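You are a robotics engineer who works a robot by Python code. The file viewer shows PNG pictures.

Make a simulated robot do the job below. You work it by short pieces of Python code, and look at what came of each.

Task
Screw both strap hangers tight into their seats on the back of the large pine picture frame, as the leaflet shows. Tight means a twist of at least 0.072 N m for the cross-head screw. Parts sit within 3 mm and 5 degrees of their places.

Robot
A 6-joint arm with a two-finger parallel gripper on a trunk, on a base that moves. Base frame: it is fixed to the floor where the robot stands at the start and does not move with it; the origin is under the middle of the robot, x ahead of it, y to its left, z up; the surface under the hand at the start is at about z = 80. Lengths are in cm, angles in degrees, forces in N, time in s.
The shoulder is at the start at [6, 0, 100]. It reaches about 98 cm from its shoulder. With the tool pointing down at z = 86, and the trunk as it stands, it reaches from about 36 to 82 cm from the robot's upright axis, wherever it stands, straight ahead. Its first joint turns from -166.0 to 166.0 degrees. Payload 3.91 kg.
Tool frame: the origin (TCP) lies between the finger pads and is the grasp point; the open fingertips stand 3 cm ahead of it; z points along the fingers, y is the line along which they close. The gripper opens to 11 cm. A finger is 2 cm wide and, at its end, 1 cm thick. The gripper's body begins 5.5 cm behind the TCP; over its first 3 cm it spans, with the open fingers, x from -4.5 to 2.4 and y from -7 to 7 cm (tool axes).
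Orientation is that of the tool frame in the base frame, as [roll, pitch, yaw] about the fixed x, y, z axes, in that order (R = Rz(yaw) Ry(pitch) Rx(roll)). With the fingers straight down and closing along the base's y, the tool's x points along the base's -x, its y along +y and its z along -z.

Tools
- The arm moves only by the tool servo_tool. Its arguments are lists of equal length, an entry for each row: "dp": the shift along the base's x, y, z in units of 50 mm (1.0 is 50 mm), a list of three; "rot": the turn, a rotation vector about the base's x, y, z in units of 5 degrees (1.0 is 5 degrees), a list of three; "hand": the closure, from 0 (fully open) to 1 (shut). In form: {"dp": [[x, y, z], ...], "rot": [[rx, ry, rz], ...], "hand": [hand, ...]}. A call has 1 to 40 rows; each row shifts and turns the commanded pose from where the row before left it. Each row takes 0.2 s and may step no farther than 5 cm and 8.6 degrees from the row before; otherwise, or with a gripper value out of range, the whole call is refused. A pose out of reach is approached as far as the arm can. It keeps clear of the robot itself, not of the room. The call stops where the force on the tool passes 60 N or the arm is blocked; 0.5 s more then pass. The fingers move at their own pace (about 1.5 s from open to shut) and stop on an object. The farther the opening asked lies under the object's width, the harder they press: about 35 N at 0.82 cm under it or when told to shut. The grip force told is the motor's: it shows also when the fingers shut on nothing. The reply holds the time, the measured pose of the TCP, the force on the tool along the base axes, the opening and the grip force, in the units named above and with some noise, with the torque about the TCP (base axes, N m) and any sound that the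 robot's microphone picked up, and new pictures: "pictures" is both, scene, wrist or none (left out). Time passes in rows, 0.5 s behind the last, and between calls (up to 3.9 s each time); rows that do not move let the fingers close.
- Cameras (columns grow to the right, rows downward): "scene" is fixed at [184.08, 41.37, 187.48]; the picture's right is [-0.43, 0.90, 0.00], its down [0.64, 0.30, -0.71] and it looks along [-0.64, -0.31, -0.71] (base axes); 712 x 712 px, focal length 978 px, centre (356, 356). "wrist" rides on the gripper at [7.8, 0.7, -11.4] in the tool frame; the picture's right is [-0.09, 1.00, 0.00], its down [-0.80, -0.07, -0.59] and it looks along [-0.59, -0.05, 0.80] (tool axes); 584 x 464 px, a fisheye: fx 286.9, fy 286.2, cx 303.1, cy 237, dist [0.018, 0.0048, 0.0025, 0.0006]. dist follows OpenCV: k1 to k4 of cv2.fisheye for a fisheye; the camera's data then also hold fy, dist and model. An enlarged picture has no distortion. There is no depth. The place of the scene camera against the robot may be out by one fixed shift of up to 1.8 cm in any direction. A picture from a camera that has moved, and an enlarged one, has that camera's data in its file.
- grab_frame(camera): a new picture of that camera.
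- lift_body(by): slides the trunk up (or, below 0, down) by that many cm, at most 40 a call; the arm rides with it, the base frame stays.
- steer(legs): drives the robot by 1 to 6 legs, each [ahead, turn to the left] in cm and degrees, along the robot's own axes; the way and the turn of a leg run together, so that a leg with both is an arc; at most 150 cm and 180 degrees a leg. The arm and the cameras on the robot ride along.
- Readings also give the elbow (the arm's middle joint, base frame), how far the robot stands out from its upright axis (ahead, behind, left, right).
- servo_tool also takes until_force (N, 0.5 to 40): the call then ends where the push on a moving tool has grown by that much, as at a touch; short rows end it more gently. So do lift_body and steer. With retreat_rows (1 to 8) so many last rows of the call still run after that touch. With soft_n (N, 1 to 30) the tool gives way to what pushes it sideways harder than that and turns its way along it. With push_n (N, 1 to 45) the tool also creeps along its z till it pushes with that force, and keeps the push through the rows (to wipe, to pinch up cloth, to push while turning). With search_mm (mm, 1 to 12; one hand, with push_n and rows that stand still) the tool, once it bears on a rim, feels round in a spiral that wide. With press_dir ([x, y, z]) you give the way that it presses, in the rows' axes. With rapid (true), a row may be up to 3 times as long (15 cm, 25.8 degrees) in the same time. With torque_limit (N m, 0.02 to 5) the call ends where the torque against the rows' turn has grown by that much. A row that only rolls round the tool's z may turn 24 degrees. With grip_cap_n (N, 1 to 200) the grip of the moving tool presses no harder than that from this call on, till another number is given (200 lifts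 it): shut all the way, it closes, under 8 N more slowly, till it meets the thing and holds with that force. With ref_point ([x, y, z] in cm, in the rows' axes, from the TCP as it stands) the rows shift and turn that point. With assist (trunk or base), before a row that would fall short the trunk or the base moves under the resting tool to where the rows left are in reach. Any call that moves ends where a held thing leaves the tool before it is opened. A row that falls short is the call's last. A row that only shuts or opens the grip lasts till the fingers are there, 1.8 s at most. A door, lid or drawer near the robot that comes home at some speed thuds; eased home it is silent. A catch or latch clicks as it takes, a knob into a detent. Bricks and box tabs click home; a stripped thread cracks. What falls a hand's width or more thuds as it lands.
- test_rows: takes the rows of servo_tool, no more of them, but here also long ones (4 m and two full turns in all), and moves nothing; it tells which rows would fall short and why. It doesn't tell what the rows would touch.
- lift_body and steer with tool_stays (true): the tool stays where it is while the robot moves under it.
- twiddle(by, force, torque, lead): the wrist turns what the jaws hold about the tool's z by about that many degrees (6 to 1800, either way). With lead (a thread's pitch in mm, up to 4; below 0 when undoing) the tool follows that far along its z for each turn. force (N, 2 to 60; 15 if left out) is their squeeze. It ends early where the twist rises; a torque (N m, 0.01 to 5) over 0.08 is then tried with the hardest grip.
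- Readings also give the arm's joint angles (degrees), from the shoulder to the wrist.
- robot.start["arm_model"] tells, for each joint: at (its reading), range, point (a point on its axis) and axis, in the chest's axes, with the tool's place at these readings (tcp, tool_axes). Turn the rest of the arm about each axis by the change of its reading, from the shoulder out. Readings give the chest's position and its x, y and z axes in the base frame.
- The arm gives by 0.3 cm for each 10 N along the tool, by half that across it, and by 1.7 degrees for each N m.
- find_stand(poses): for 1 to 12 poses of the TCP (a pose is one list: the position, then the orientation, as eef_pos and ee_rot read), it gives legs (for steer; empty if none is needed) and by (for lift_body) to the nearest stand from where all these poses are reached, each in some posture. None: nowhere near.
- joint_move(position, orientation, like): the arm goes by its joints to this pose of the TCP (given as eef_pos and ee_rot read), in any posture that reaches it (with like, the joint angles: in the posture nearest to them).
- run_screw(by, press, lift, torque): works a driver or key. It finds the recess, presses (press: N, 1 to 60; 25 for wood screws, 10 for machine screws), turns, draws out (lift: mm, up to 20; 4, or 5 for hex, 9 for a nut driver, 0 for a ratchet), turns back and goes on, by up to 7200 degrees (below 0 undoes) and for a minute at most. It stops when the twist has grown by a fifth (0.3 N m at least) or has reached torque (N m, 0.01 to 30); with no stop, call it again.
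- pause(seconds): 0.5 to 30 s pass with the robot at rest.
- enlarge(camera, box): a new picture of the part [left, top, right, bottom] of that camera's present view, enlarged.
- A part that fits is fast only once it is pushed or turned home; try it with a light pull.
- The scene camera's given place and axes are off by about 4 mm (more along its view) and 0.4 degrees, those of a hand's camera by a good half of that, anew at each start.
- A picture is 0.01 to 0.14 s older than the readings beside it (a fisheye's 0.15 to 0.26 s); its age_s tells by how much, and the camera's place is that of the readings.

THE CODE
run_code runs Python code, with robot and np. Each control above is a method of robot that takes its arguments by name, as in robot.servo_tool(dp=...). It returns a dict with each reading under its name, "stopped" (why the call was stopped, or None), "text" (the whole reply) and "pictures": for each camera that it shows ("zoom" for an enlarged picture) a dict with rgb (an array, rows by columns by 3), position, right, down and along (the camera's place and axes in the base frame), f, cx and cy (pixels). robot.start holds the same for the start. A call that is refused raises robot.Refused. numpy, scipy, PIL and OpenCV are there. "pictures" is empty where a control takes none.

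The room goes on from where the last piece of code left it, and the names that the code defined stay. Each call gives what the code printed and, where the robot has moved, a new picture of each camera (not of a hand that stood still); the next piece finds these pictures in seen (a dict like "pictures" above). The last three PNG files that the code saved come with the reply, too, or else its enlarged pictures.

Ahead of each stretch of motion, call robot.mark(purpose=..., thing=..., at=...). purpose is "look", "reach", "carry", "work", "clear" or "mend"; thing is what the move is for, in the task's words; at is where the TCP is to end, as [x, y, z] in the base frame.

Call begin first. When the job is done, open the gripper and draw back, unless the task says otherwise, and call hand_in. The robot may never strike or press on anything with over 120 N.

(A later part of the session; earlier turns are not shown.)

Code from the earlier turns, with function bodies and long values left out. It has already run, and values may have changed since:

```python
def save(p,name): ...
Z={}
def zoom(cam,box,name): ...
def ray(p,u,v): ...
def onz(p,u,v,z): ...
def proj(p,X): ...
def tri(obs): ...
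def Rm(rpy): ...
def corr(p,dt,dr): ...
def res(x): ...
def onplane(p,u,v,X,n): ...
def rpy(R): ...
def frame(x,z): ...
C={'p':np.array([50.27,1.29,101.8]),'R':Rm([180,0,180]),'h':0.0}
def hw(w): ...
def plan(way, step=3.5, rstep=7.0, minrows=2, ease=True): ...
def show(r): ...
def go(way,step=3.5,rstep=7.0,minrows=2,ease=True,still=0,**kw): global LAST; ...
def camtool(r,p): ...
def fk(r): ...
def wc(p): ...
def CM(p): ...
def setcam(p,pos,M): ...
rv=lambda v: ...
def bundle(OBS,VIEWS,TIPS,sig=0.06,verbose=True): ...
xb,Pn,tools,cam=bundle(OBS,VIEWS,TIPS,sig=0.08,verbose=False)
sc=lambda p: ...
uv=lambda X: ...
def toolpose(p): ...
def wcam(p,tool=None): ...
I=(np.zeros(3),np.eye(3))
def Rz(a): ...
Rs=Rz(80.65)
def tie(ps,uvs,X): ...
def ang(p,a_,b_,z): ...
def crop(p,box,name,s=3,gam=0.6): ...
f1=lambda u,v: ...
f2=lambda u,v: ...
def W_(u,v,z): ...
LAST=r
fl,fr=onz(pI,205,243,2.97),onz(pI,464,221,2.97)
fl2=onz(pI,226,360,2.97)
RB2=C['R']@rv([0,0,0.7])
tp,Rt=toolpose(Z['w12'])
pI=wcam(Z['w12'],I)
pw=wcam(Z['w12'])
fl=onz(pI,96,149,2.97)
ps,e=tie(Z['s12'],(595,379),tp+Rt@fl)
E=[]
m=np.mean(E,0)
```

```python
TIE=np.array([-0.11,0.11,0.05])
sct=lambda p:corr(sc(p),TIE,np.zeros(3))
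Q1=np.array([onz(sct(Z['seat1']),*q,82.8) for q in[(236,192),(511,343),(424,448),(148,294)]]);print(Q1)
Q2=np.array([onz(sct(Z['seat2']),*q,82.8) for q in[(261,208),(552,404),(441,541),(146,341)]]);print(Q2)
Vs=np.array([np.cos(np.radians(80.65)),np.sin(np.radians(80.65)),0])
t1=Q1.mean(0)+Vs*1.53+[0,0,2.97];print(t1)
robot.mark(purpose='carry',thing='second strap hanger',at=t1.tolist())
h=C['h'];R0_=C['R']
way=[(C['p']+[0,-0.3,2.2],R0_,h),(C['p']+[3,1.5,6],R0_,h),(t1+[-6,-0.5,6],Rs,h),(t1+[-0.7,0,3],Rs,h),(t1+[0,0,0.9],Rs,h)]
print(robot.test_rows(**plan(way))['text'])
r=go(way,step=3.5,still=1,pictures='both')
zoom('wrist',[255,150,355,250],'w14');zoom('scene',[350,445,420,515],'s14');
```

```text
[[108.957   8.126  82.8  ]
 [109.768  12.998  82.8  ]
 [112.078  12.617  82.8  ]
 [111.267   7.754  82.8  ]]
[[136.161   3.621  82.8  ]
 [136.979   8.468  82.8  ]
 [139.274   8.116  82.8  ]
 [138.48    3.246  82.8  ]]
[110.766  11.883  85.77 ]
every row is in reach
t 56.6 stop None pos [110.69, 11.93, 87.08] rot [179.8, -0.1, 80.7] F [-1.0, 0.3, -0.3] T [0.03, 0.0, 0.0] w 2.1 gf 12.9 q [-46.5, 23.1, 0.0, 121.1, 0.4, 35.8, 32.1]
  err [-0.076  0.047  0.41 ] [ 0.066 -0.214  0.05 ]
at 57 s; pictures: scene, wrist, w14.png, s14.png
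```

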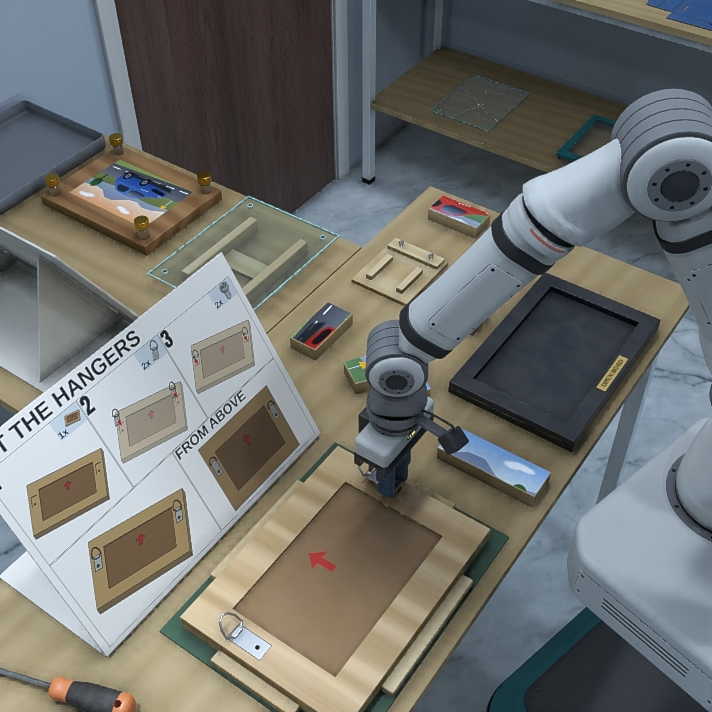

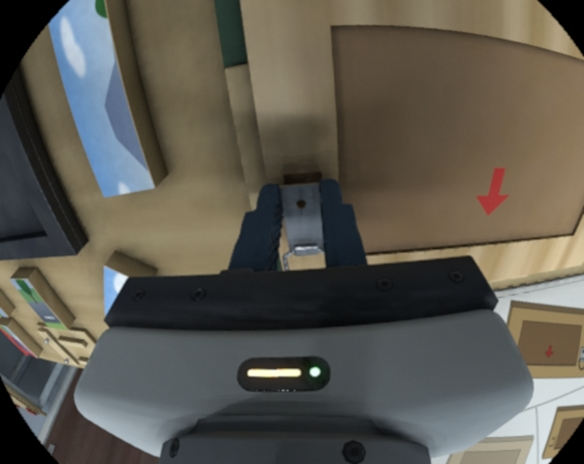

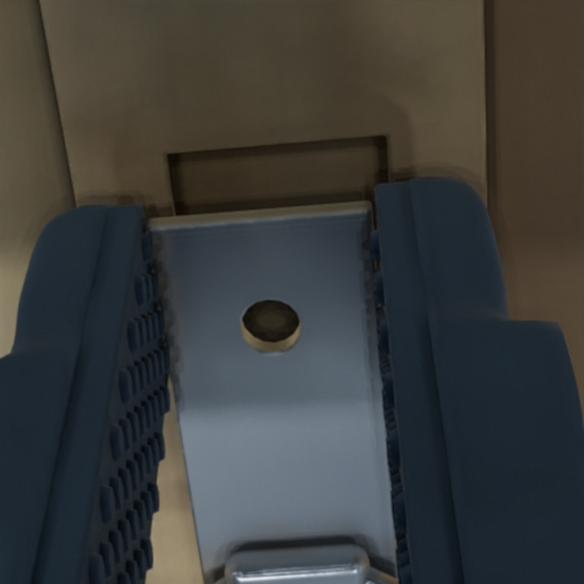

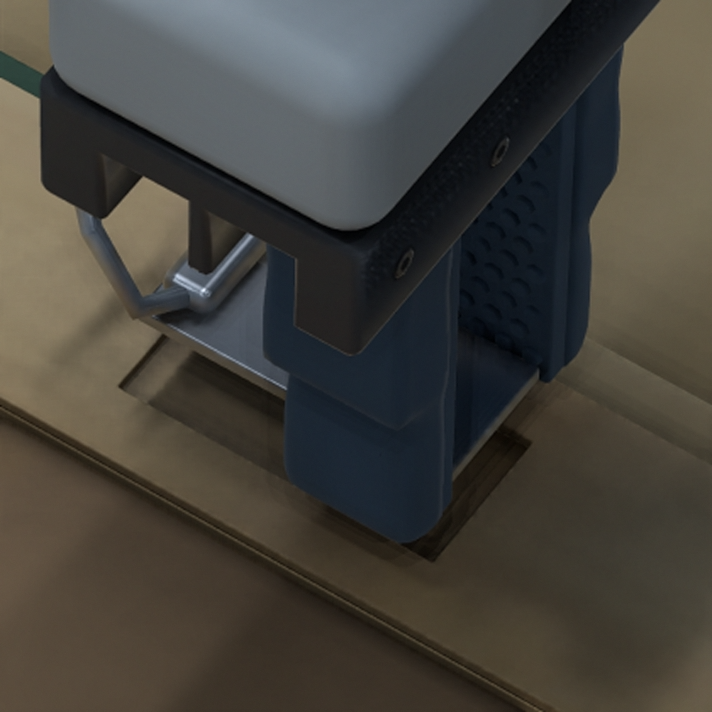

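```python
tp,Rt=toolpose(Z['w14']);pI=wcam(Z['w14'],I);pw=wcam(Z['w14']);print(tp,rpy(Rt))
pl,pr=onz(pI,149,229,2.72),onz(pI,370,211,2.72);print('plate',pl,pr,'left edge',onz(pI,202,578,2.72),onz(pI,178,410,2.72))
ps,e=tie(Z['s14'],(539,370),tp+Rt@pl);print('tie',e)
for n,a_,b_ in[('1b',(533,442),(166,153)),('1c',(433,562),(388,135))]:
    X,e=tri([(ps,*a_),(pw,*b_)]);print(n,X,Rt.T@(X-tp),e)
for z in(4.1,4.2,4.3):print(onz(pI,166,153,z),onz(pI,388,135,z))
print(ang(pI,(76,205),(41,0),4.2),ang(pI,(487,200),(484,0),4.2))
pW=wcam(seen['wrist'],I);print(ang(pW,(339,180),(331,26),4.2),ang(pW,(366,253),(576,234),4.2))
```

```text
[110.774  11.983  87.056] [179.707  -0.08   80.718]
plate [ 0.815 -1.087  2.72 ] [0.808 1.054 2.72 ] left edge [-3.526 -1.101  2.72 ] [-1.273 -1.078  2.72 ]
tie [-0.043  0.044  0.019]
1b [109.964  13.031  82.92 ] [ 0.899 -0.99   4.132] [0.064, 0.064]
1c [112.227  12.621  82.859] [0.859 1.309 4.205] [0.058, 0.058]
[ 0.982 -0.979  4.1  ] [0.967 1.309 4.1  ]
[ 0.939 -0.99   4.2  ] [0.924 1.312 4.2  ]
[ 0.896 -1.002  4.3  ] [0.88  1.315 4.3  ]
(np.float64(0.6535150022259452), array([ 0.444, -2.018,  4.2  ]), array([ 2.636, -1.993,  4.2  ])) (np.float64(0.19077284662985156), array([0.1  , 2.314, 4.2  ]), array([2.235, 2.321, 4.2  ]))
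(np.float64(0.3185341193144887), array([0.296, 2.3  , 4.2  ]), array([9.094, 2.349, 4.2  ])) (np.float64(90.51356903295955), array([-5.57 ,  4.124,  4.2  ]), array([-5.761, 25.473,  4.2  ]))
at 57 s; pictures: none, as the robot has not moved
```

```python
d=C['R']@np.array([-0.03,0.175,0])+[0,0,-1.15]
r=go([(C['p']+d*[1,1,0.6],C['R']@rv([0,0,0.25]),C['h']),(C['p']+d,C['R']@rv([0,0,0.25]),C['h'])],step=0.35,ease=False,still=1,until_force=3,pictures='both')
zoom('wrist',[255,160,355,260],'w15');crop(Z['w15'],(120,100,420,320),'c1');crop(Z['w15'],(130,340,430,584),'c2');print(toolpose(Z['w15'])[0])
```

```text
t 57.8 stop None pos [110.85, 11.95, 85.79] rot [179.9, -0.2, 80.2] F [-0.3, -1.0, 0.5] T [0.01, 0.02, 0.02] w 2.1 gf 12.8 q [-46.6, 24.6, 0.0, 121.2, 0.4, 34.3, 32.8]
  err [-0.084  0.125  0.27 ] [ 0.18  -0.132 -0.2  ]
[110.735  12.029  85.815]
at 58 s; pictures: scene, wrist, w15.png, c1.png, c2.png
```

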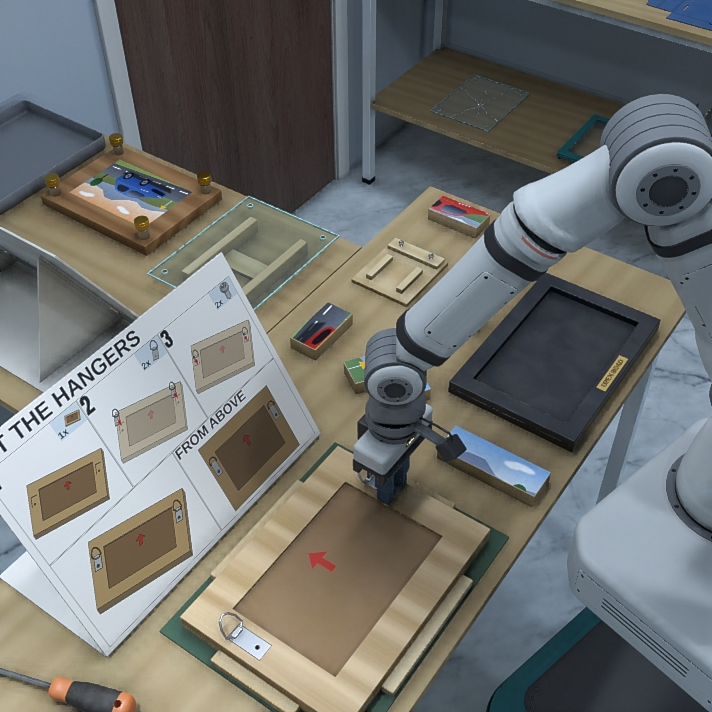

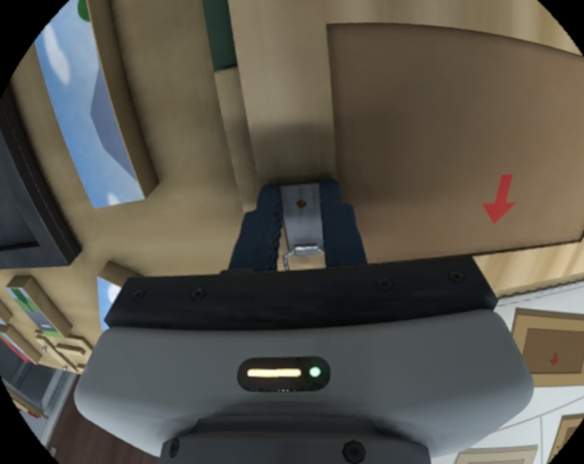

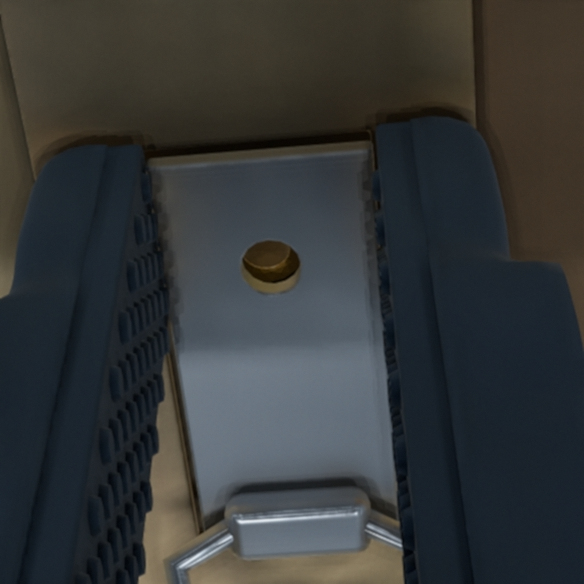

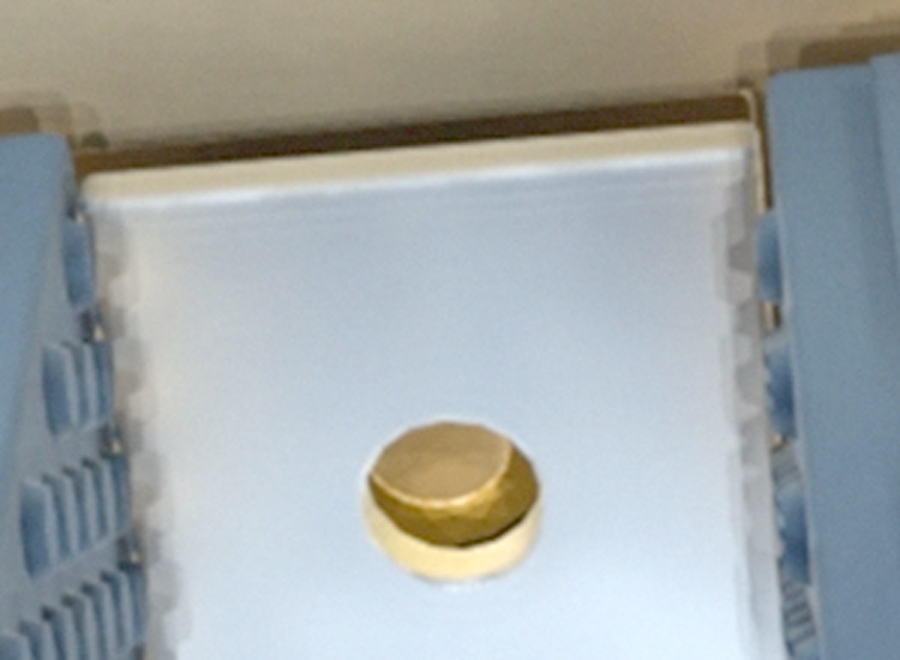

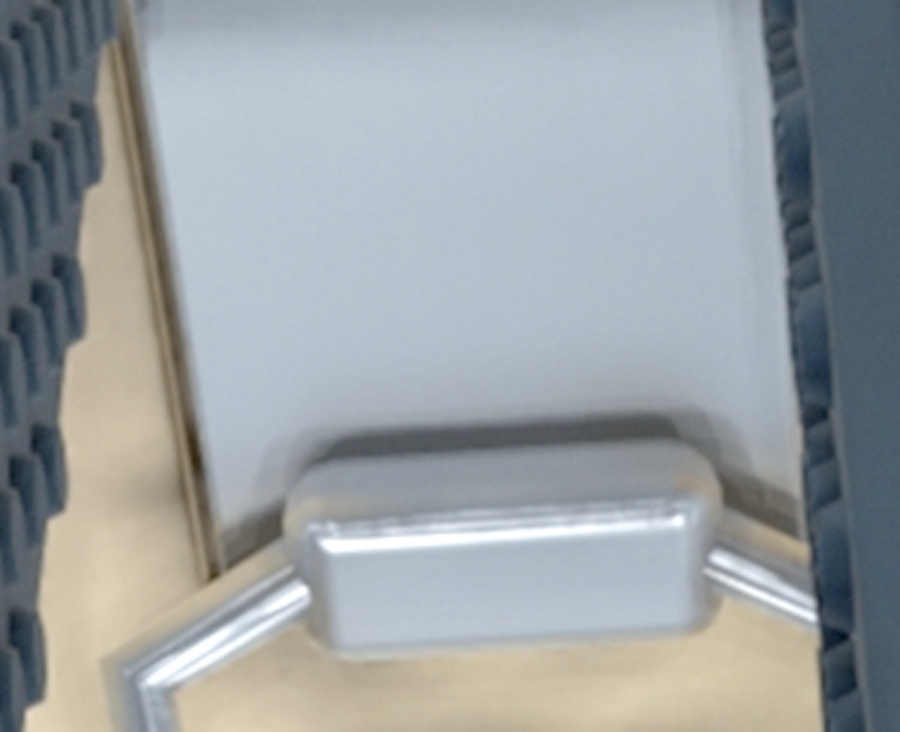

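```python
r=go([(C['p']+C['R']@np.array([0,-0.065,0.0]),C['R'],C['h'])],minrows=1,still=1)
robot.mark(purpose='clear',thing='second strap hanger',at=(C['p']+[0,0,3]).tolist())
r=go([(C['p'],C['R'],hw(3.0))],minrows=2,still=2)
r=go([(C['p']+[0,0,3],C['R'],hw(3.0))],step=1.5,pictures='both')
zoom('wrist',[255,135,355,235],'w16');zoom('scene',[350,445,420,515],'s16');W16=(LAST,seen.get('wrist'))
```

```text
t 58.3 stop None pos [110.82, 12.0, 85.78] rot [179.8, -0.1, 80.2] F [-0.2, -0.6, -0.2] T [0.01, -0.03, 0.0] w 2.13 gf 12.6 q [-46.6, 24.5, 0.0, 121.3, 0.4, 34.2, 32.7]
  err [-0.05   0.164  0.26 ] [ 0.065 -0.214 -0.2  ]
t 59.3 stop None pos [110.64, 12.12, 85.8] rot [179.9, -0.1, 80.2] F [-0.2, 0.2, 0.3] T [0.01, 0.02, 0.02] w 3.22 gf 0.1 q [-46.7, 24.5, 0.0, 121.3, 0.3, 34.2, 32.8]
  err [-0.23   0.284  0.28 ] [ 0.082 -0.115 -0.2  ]
t 60.5 stop None pos [110.93, 12.07, 88.65] rot [179.9, -0.2, 80.2] F [0.3, -0.2, -0.5] T [0.02, 0.0, 0.01] w 2.98 gf 0.0 q [-46.7, 21.3, 0.0, 120.3, 0.3, 38.5, 32.9]
  err [0.06  0.234 0.13 ] [ 0.18  -0.132 -0.2  ]
at 60 s; pictures: scene, wrist, w16.png, s16.png
```

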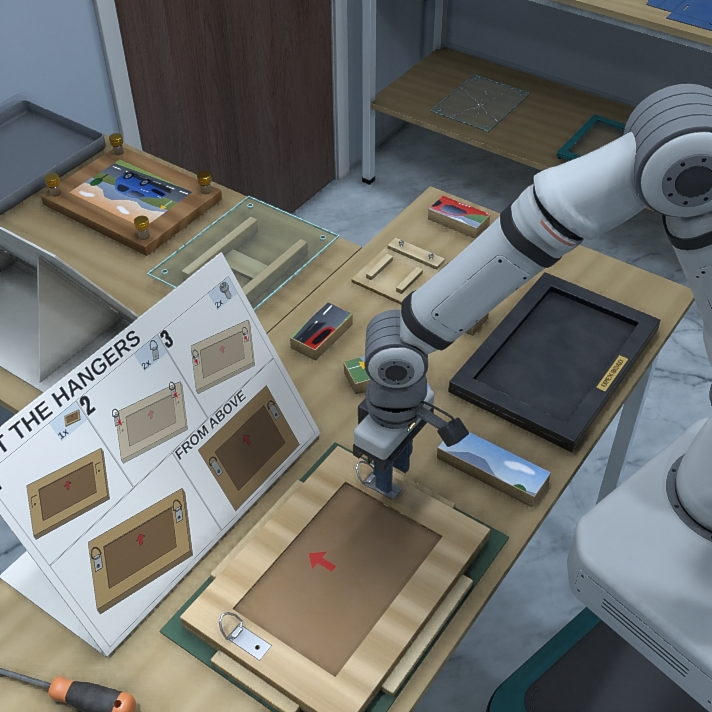

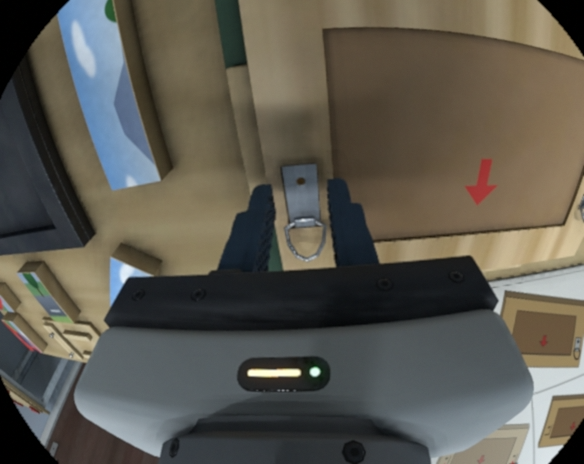

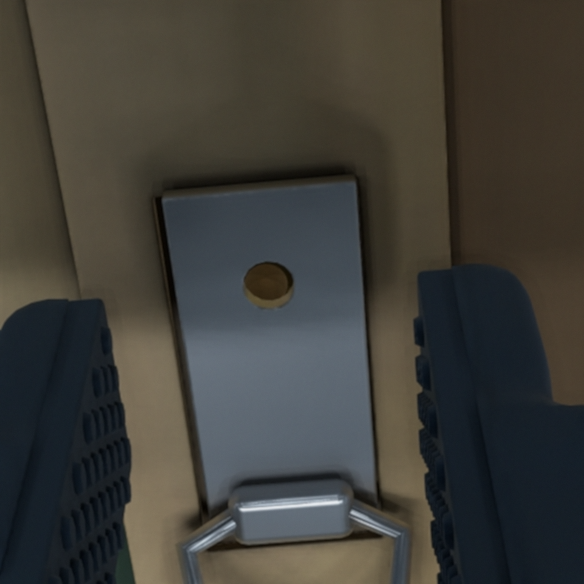

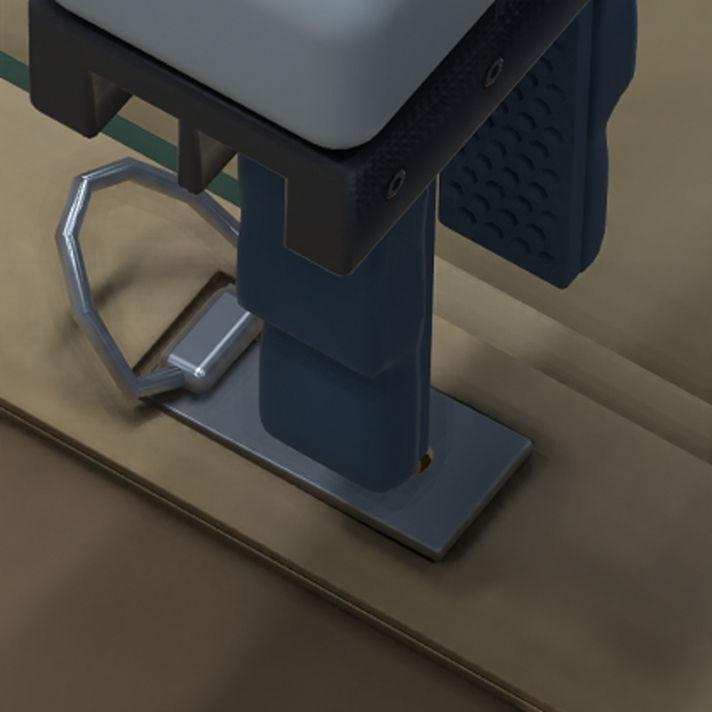

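```python
tp,Rt=toolpose(Z['w16']);pI=wcam(Z['w16'],I);pw=wcam(Z['w16']);print(tp,rpy(Rt))
crop(Z['w16'],(130,150,400,330),'c1');crop(Z['w16'],(150,400,420,584),'c2')
zs=2.98+2.95
print('seat near-left',onz(pI,153,197,zs),'far-left',onz(pI,203,552,zs))
print('plate bottom corners',onz(pI,163,191,zs),onz(pI,356,175,zs),'top',onz(pI,163,198,zs-.2),onz(pI,356,181,zs-.2))
print('plate far',onz(pI,206,510,zs),onz(pI,377,500,zs))
```

```text
[110.823  12.041  88.702] [179.908  -0.127  80.323]
seat near-left [ 0.778 -1.289  5.93 ] far-left [-4.193 -1.32   5.93 ]
plate bottom corners [ 0.838 -1.165  5.93 ] [0.824 1.047 5.93 ] top [ 0.835 -1.153  5.73 ] [0.833 1.04  5.73 ]
plate far [-3.534 -1.2    5.93 ] [-3.585  1.034  5.93 ]
at 60 s; pictures: c1.png, c2.png
```

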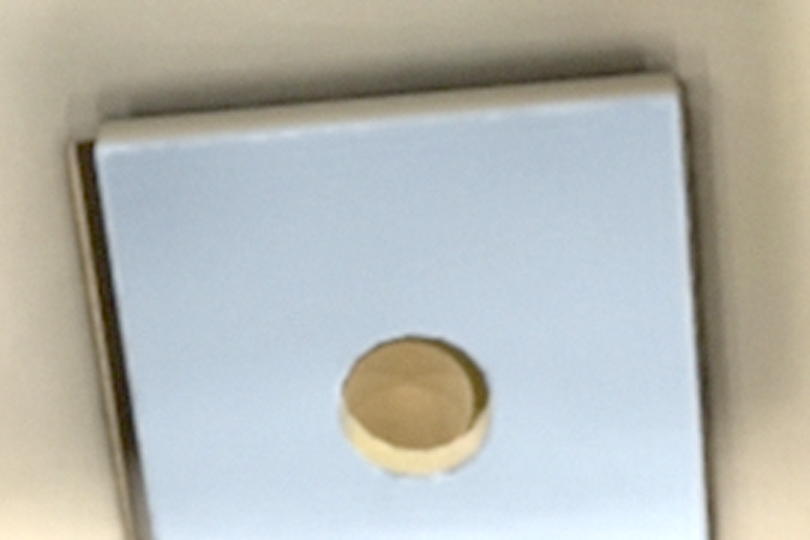

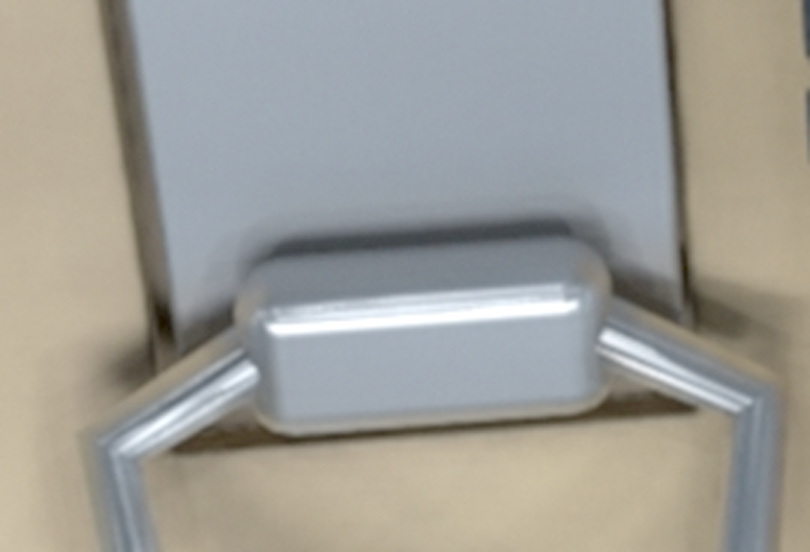

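```python
robot.mark(purpose='mend',thing='second strap hanger',at=(C['p']+[0,0,-3]).tolist())
r=go([(C['p']+C['R']@np.array([0,-0.05,0])+[0,0,-2.3],C['R'],C['h']),(C['p']+C['R']@np.array([0,-0.05,0])+[0,0,-3.0],C['R'],C['h'])],step=0.8,until_force=3)
r=go([(C['p'],C['R'],hw(1.3))],minrows=2,still=3,grip_cap_n=10)
r=go([(C['p']+C['R']@np.array([-0.18,-0.06,0]),C['R'],C['h'])],minrows=2,still=1,pictures='both')
zoom('wrist',[255,160,355,260],'w17');crop(Z['w17'],(120,100,420,320),'c1');crop(Z['w17'],(130,340,430,584),'c2');print(toolpose(Z['w17'])[0])
```

```text
t 62.6 stop stopped in row 6: the force on the tool changed by as much as was asked; the commanded pose now lies on the row's line, as far along as the tool got pos [110.64, 11.9, 85.7] rot [-180.0, -0.2, 80.2] F [0.2, 0.3, 1.3] T [0.02, 0.03, 0.03] w 2.98 gf 0.0 q [-46.5, 24.6, 0.0, 121.2, 0.2, 34.3, 32.8]
clock: 62.6
eef_pos: [110.64, 11.9, 85.7]
ee_rot: [-180.0, -0.2, 80.2]
ft_force: [0.2, 0.3, 1.3]
ft_torque: [0.02, 0.03, 0.03]
grip_width: 2.98
grip_force: 0.0
joint angles: [-46.5, 24.6, 0.0, 121.2, 0.2, 34.3, 32.8]
elbow: [101.43, 33.9, 134.65]
joints allow a turn about the tool's z of: [140.0, -200.0]
trunk travel left (down, up): [-42.5, 18.5]
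robot x, y, heading: [95.77, 57.89, -113.6]
stands out: [42.3, 26.0, 38.0, 26.3]
chest position: [95.8, 57.9, 99.98]
chest axes: [[-0.3969, -0.9179, 0.0], [0.9179, -0.3969, 0.0], [0.0, 0.0, 1.0]]
stopped in row 6: the force on the tool changed by as much as was asked; the commanded pose now lies on the row's line, as far along as the tool got
  err [0. 0. 0.] [0. 0. 0.]
t 64.2 stop None pos [110.64, 11.89, 85.7] rot [-180.0, -0.1, 80.2] F [-1.0, -0.7, 1.0] T [0.01, -0.02, 0.01] w 2.16 gf 9.1 q [-46.5, 24.6, 0.0, 121.2, 0.2, 34.3, 32.8]
  err [ 0.   -0.01  0.  ] [-0.099  0.017 -0.   ]
t 64.9 stop None pos [110.57, 11.64, 85.84] rot [-180.0, -0.2, 80.2] F [0.4, -0.5, 0.6] T [-0.01, -0.02, 0.01] w 2.16 gf 9.1 q [-46.4, 24.7, 0.0, 121.0, 0.2, 34.4, 32.6]
  err [ 0.02  -0.093  0.141] [0. 0. 0.]
[110.583  11.697  85.882]
at 65 s; pictures: scene, wrist, w17.png, c1.png, c2.png
```

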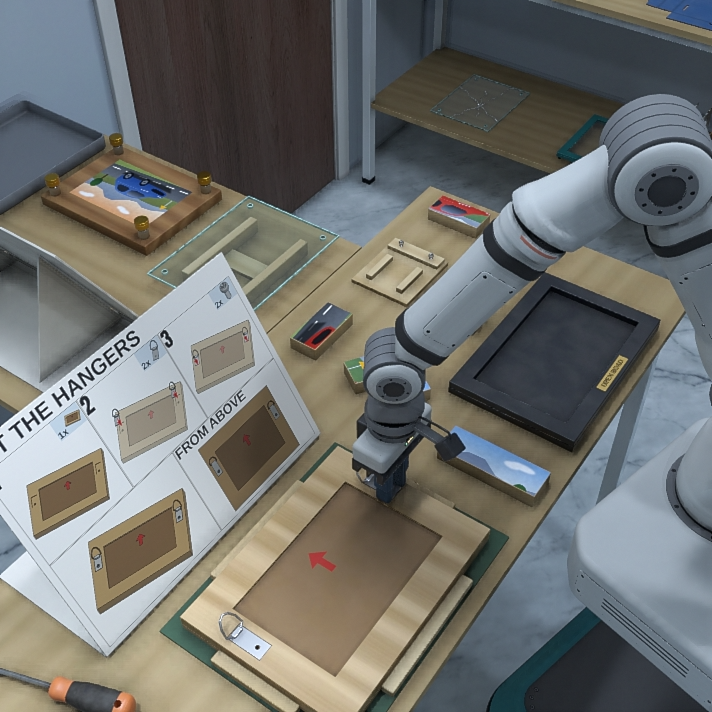

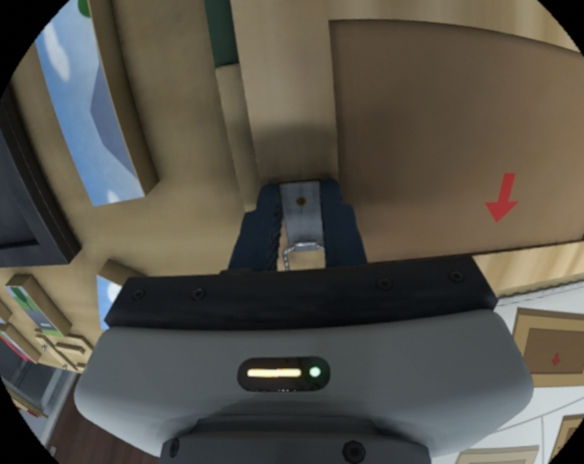

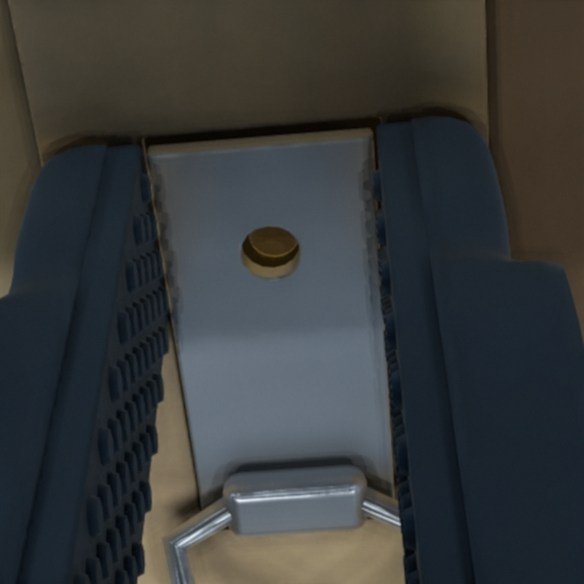

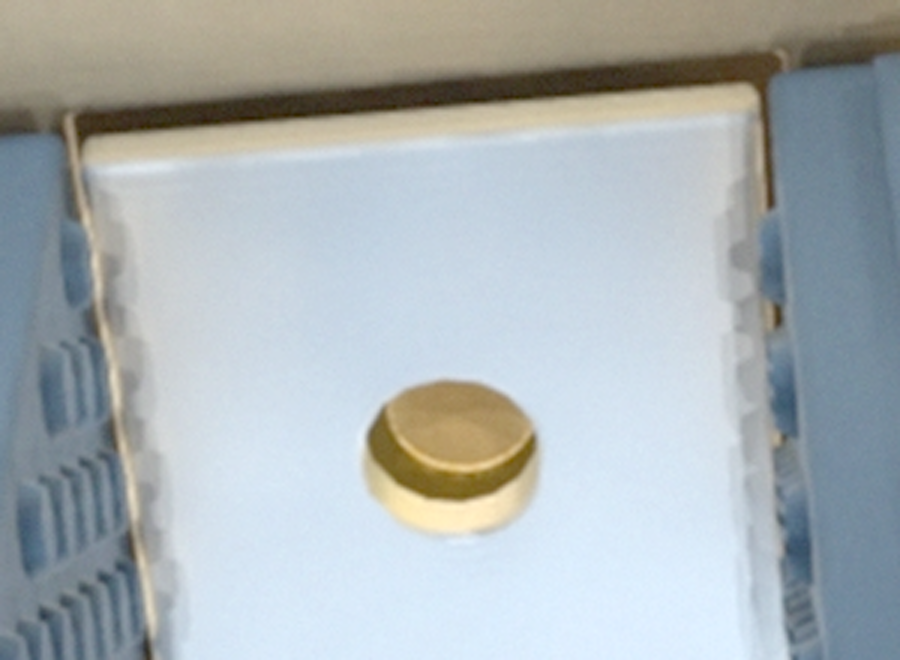

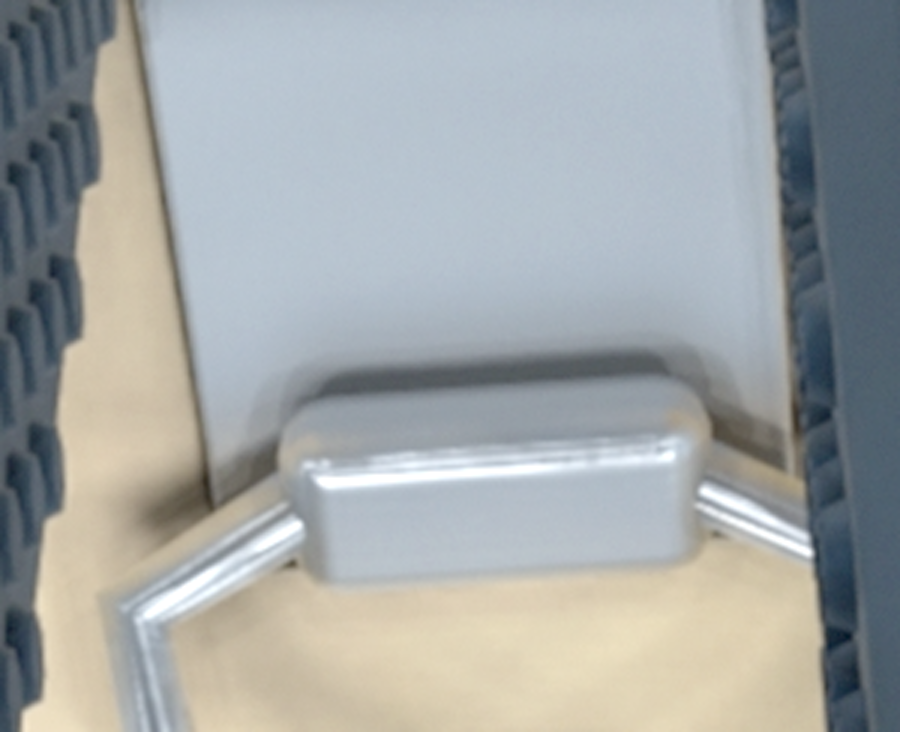

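```python
robot.mark(purpose='clear',thing='second strap hanger',at=(C['p']+[0,0,3]).tolist())
r=go([(C['p'],C['R'],hw(2.9))],minrows=2,still=2)
r=go([(C['p']+[0,0,3],C['R'],hw(2.9))],step=1.5,pictures='both')
zoom('wrist',[255,135,355,235],'w18');zoom('scene',[350,445,420,515],'s18');zoom('scene',[390,228,450,288],'s18scr');
```

```text
t 66.5 stop None pos [110.58, 11.63, 85.84] rot [-180.0, -0.1, 80.3] F [0.7, 0.0, 1.1] T [-0.01, -0.03, -0.01] w 2.94 gf 0.1 q [-46.4, 24.7, 0.0, 121.0, 0.2, 34.4, 32.6]
  err [ 0.03  -0.103  0.141] [-0.099  0.017  0.1  ]
t 67.7 stop None pos [110.63, 11.9, 88.94] rot [-180.0, -0.1, 80.3] F [0.2, 0.6, 0.4] T [0.01, -0.03, 0.0] w 2.94 gf 0.0 q [-46.5, 21.3, 0.0, 120.1, 0.2, 38.7, 32.8]
  err [0.08  0.167 0.241] [-0.099  0.017  0.1  ]
at 68 s; pictures: scene, wrist, w18.png, s18.png, s18scr.png
```

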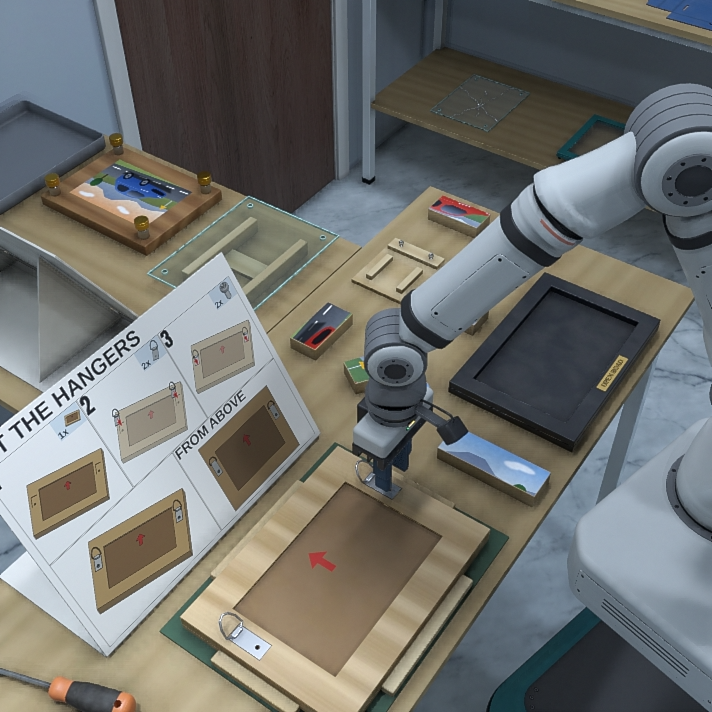

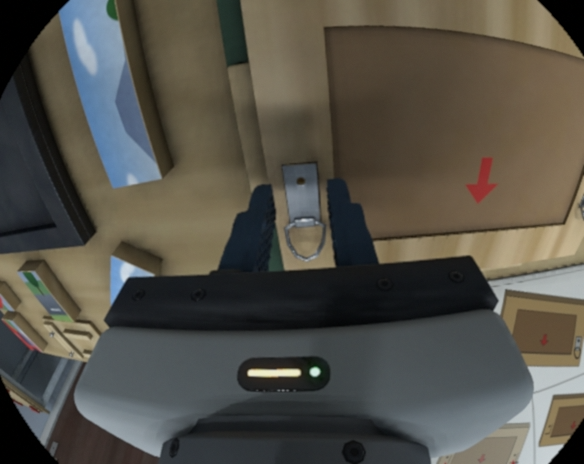

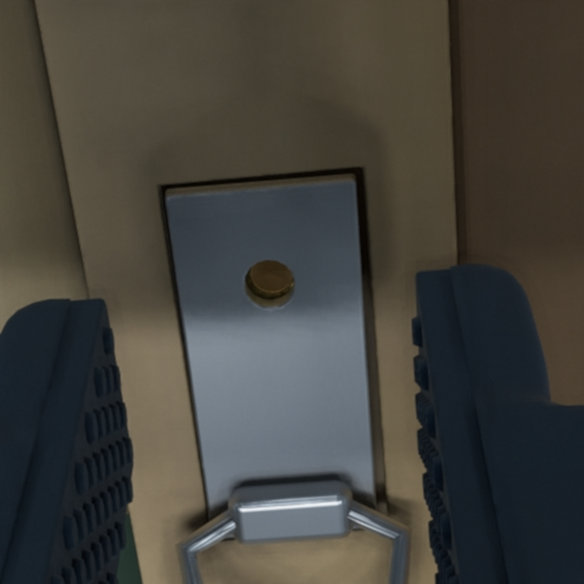

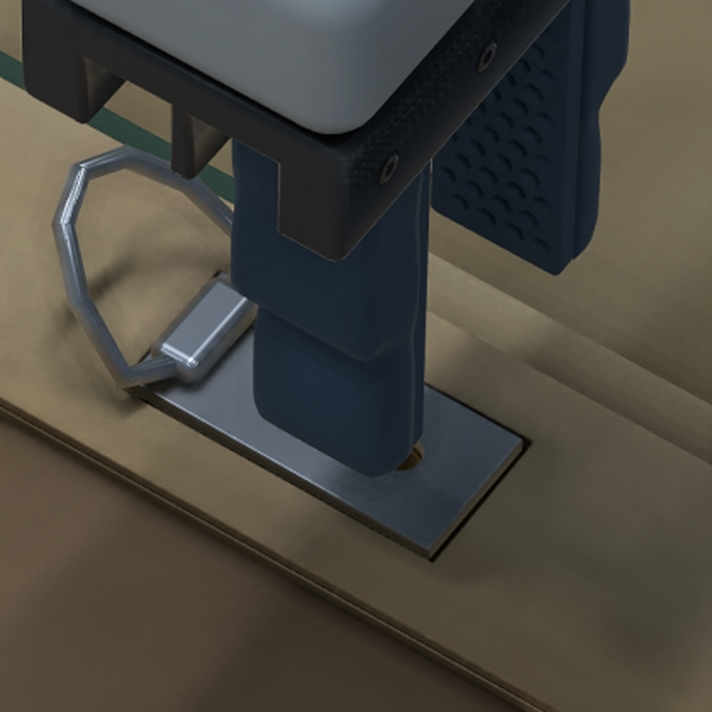

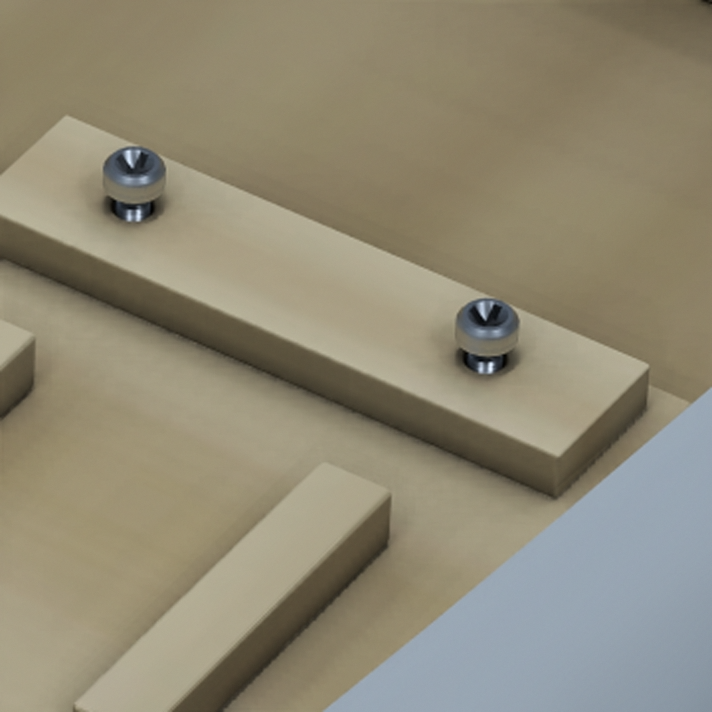

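```python
crop(Z['w18'],(130,150,400,330),'c1');crop(Z['s18'],(330,380,570,580),'c2');crop(Z['s18'],(100,250,340,480),'c3')
```

```text
at 68 s; pictures: c1.png, c2.png, c3.png
```

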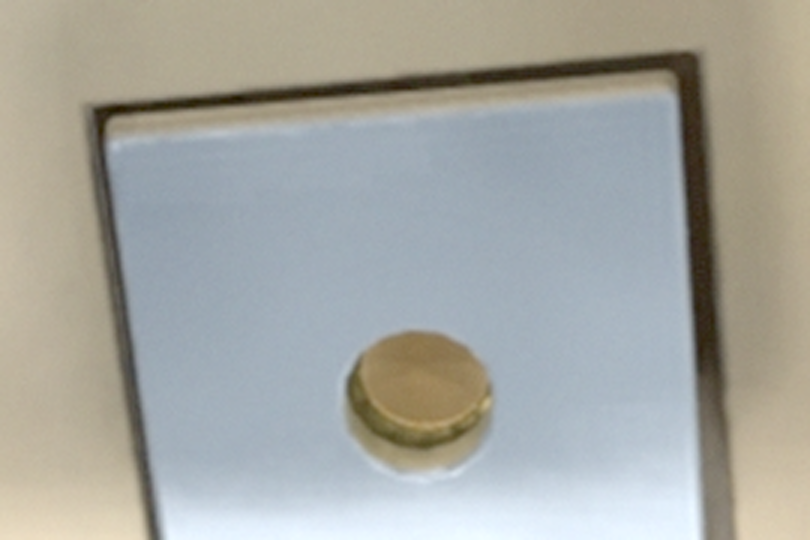

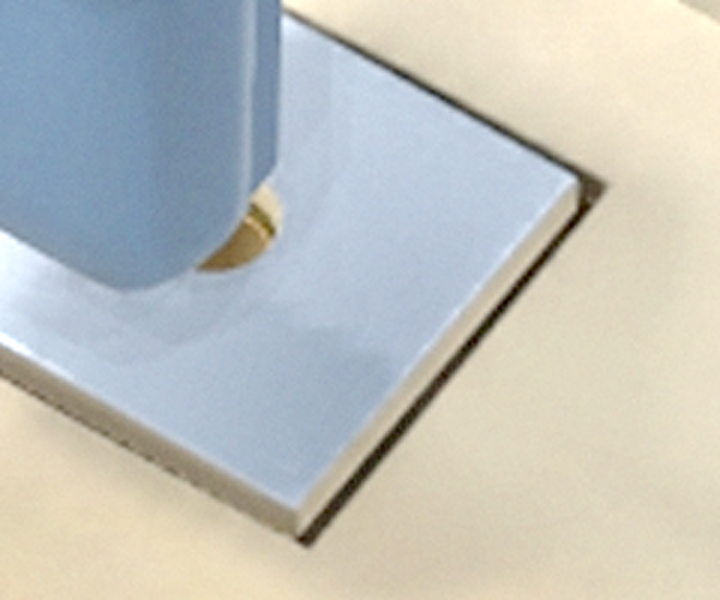

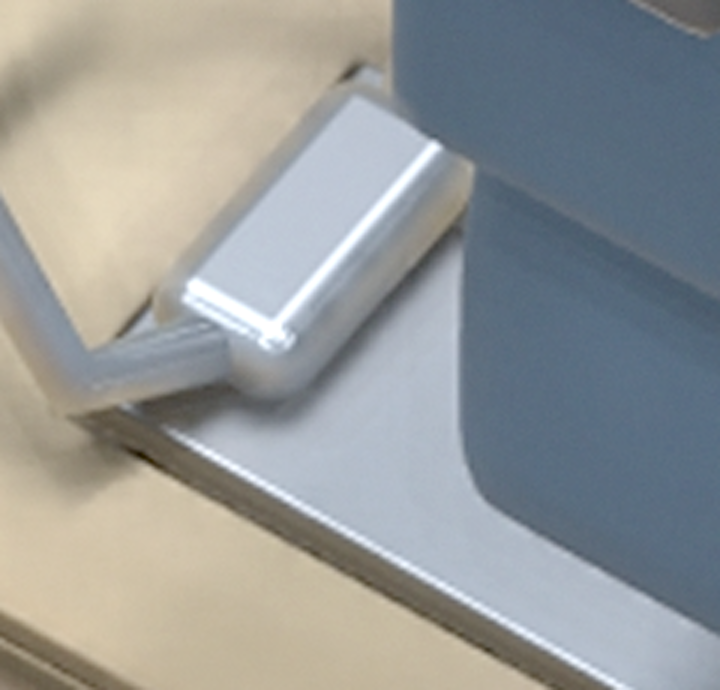

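```python
tp,Rt=toolpose(Z['w18']);pw=wcam(Z['w18'])
fw=lambda u,v:(130+u/3,150+v/3);fs=lambda u,v:(330+u/3,380+v/3)
Xr=onz(pw,*fw(85,104),82.8);ps,e=tie(Z['s18'],fs(610,186),Xr);print(e)
for n,a_,b_ in[('rimL',(610,186),(85,104)),('rimR',(307,548),(703,52)),('plL',(578,177),(106,147)),('plR',(298,511),(678,91))]:
    X,e=tri([(ps,*fs(*a_)),(pw,*fw(*b_))]);print(n,X,Rt.T@(X-tp),e)
# first hanger
tp,Rt=toolpose(Z['w9']);pw=wcam(Z['w9'])
Xr=onz(pw,165,187,82.8);ps,e=tie(Z['s10'],(597,449),Xr);print(e)
for n,a_,b_ in[('rimL',(597,449),(165,187)),('rimR',(484,584),(369,169)),('plL',(589,449),(172,192)),('plR',(482,575),(362,175)),('hole',(468,466),(276,277))]:
    X,e=tri([(ps,*a_),(pw,*b_)]);print(n,X,Rt.T@(X-tp),e)
crop(Z['s10'],(390,400,630,600),'c2');crop(Z['w9'],(140,150,410,330),'c1')
```

```text
[-0.072 -0.014  0.055]
rimL [109.789  12.87   82.8  ] [ 0.883 -1.218  6.021] [0.0, 0.0]
rimR [112.121  12.47   82.81 ] [0.881 1.148 6.012] [0.008, 0.008]
plL [109.826  12.719  82.842] [ 0.74  -1.156  5.979] [0.018, 0.018]
plR [111.997  12.37   82.866] [0.761 1.043 5.955] [0.01, 0.01]
[-0.088  0.01   0.036]
rimL [137.011   8.382  82.8  ] [ 0.781 -1.165  6.192] [0.0, 0.0]
rimR [139.352   8.043  82.934] [0.822 1.201 6.063] [0.006, 0.006]
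plL [137.077   8.31   82.84 ] [ 0.72  -1.089  6.152] [0.008, 0.008]
plR [139.255   7.972  82.923] [0.737 1.116 6.074] [0.022, 0.022]
hole [137.985   7.017  82.901] [-0.41   0.016  6.094] [0.006, 0.006]
at 68 s; pictures: c2.png, c1.png
```

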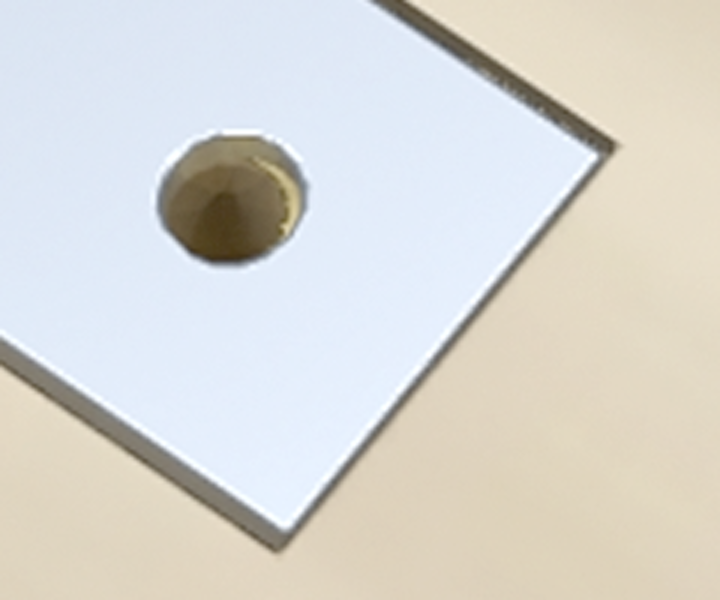

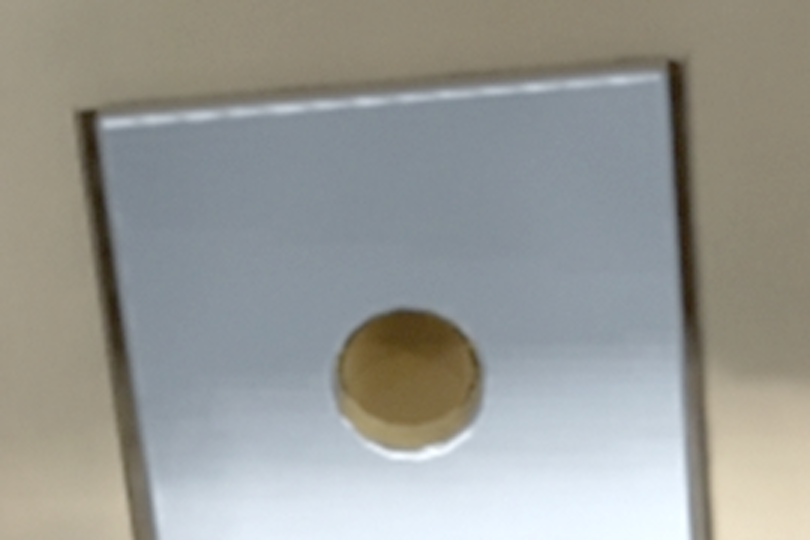

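```python
H1=np.array([110.72,11.39,82.85]);H2=np.array([137.99,6.97,82.87])
sB=Pn['scrB']+[0.02,0.08,0.15];sA=Pn['scrA']+[0.02,0.08,0.15];print(sB,sA)
g=sB+[0,0,2.97-0.45]
robot.mark(purpose='reach',thing='first cross-head screw',at=g.tolist())
way=[(C['p']+[-5,0,3],Rs,hw(2.9)),(g+[5,2,7],Rs,hw(2.3)),(g+[0.5,0.2,4],Rs,hw(2.2)),(g+[0,0,1.8],Rs,hw(2.2))]
print(robot.test_rows(**plan(way+[(g,Rs,hw(2))]))['text'])
r=go(way,step=4,still=1,pictures='both')
zoom('wrist',[255,145,355,245],'w19');zoom('scene',[395,218,455,278],'s19');
```

```text
[62.495 -2.501 82.417] [61.541 -8.386 82.441]
every row is in reach
t 71.2 stop None pos [62.5, -2.39, 86.68] rot [179.8, 0.0, 80.8] F [-0.6, -0.4, -0.1] T [0.01, -0.01, 0.0] w 2.39 gf 0.0 q [6.0, 44.4, 0.0, 81.4, 0.1, 54.1, -20.4]
  err [ 0.005  0.111 -0.057] [-0.032 -0.197  0.15 ]
at 71 s; pictures: scene, wrist, w19.png, s19.png
```

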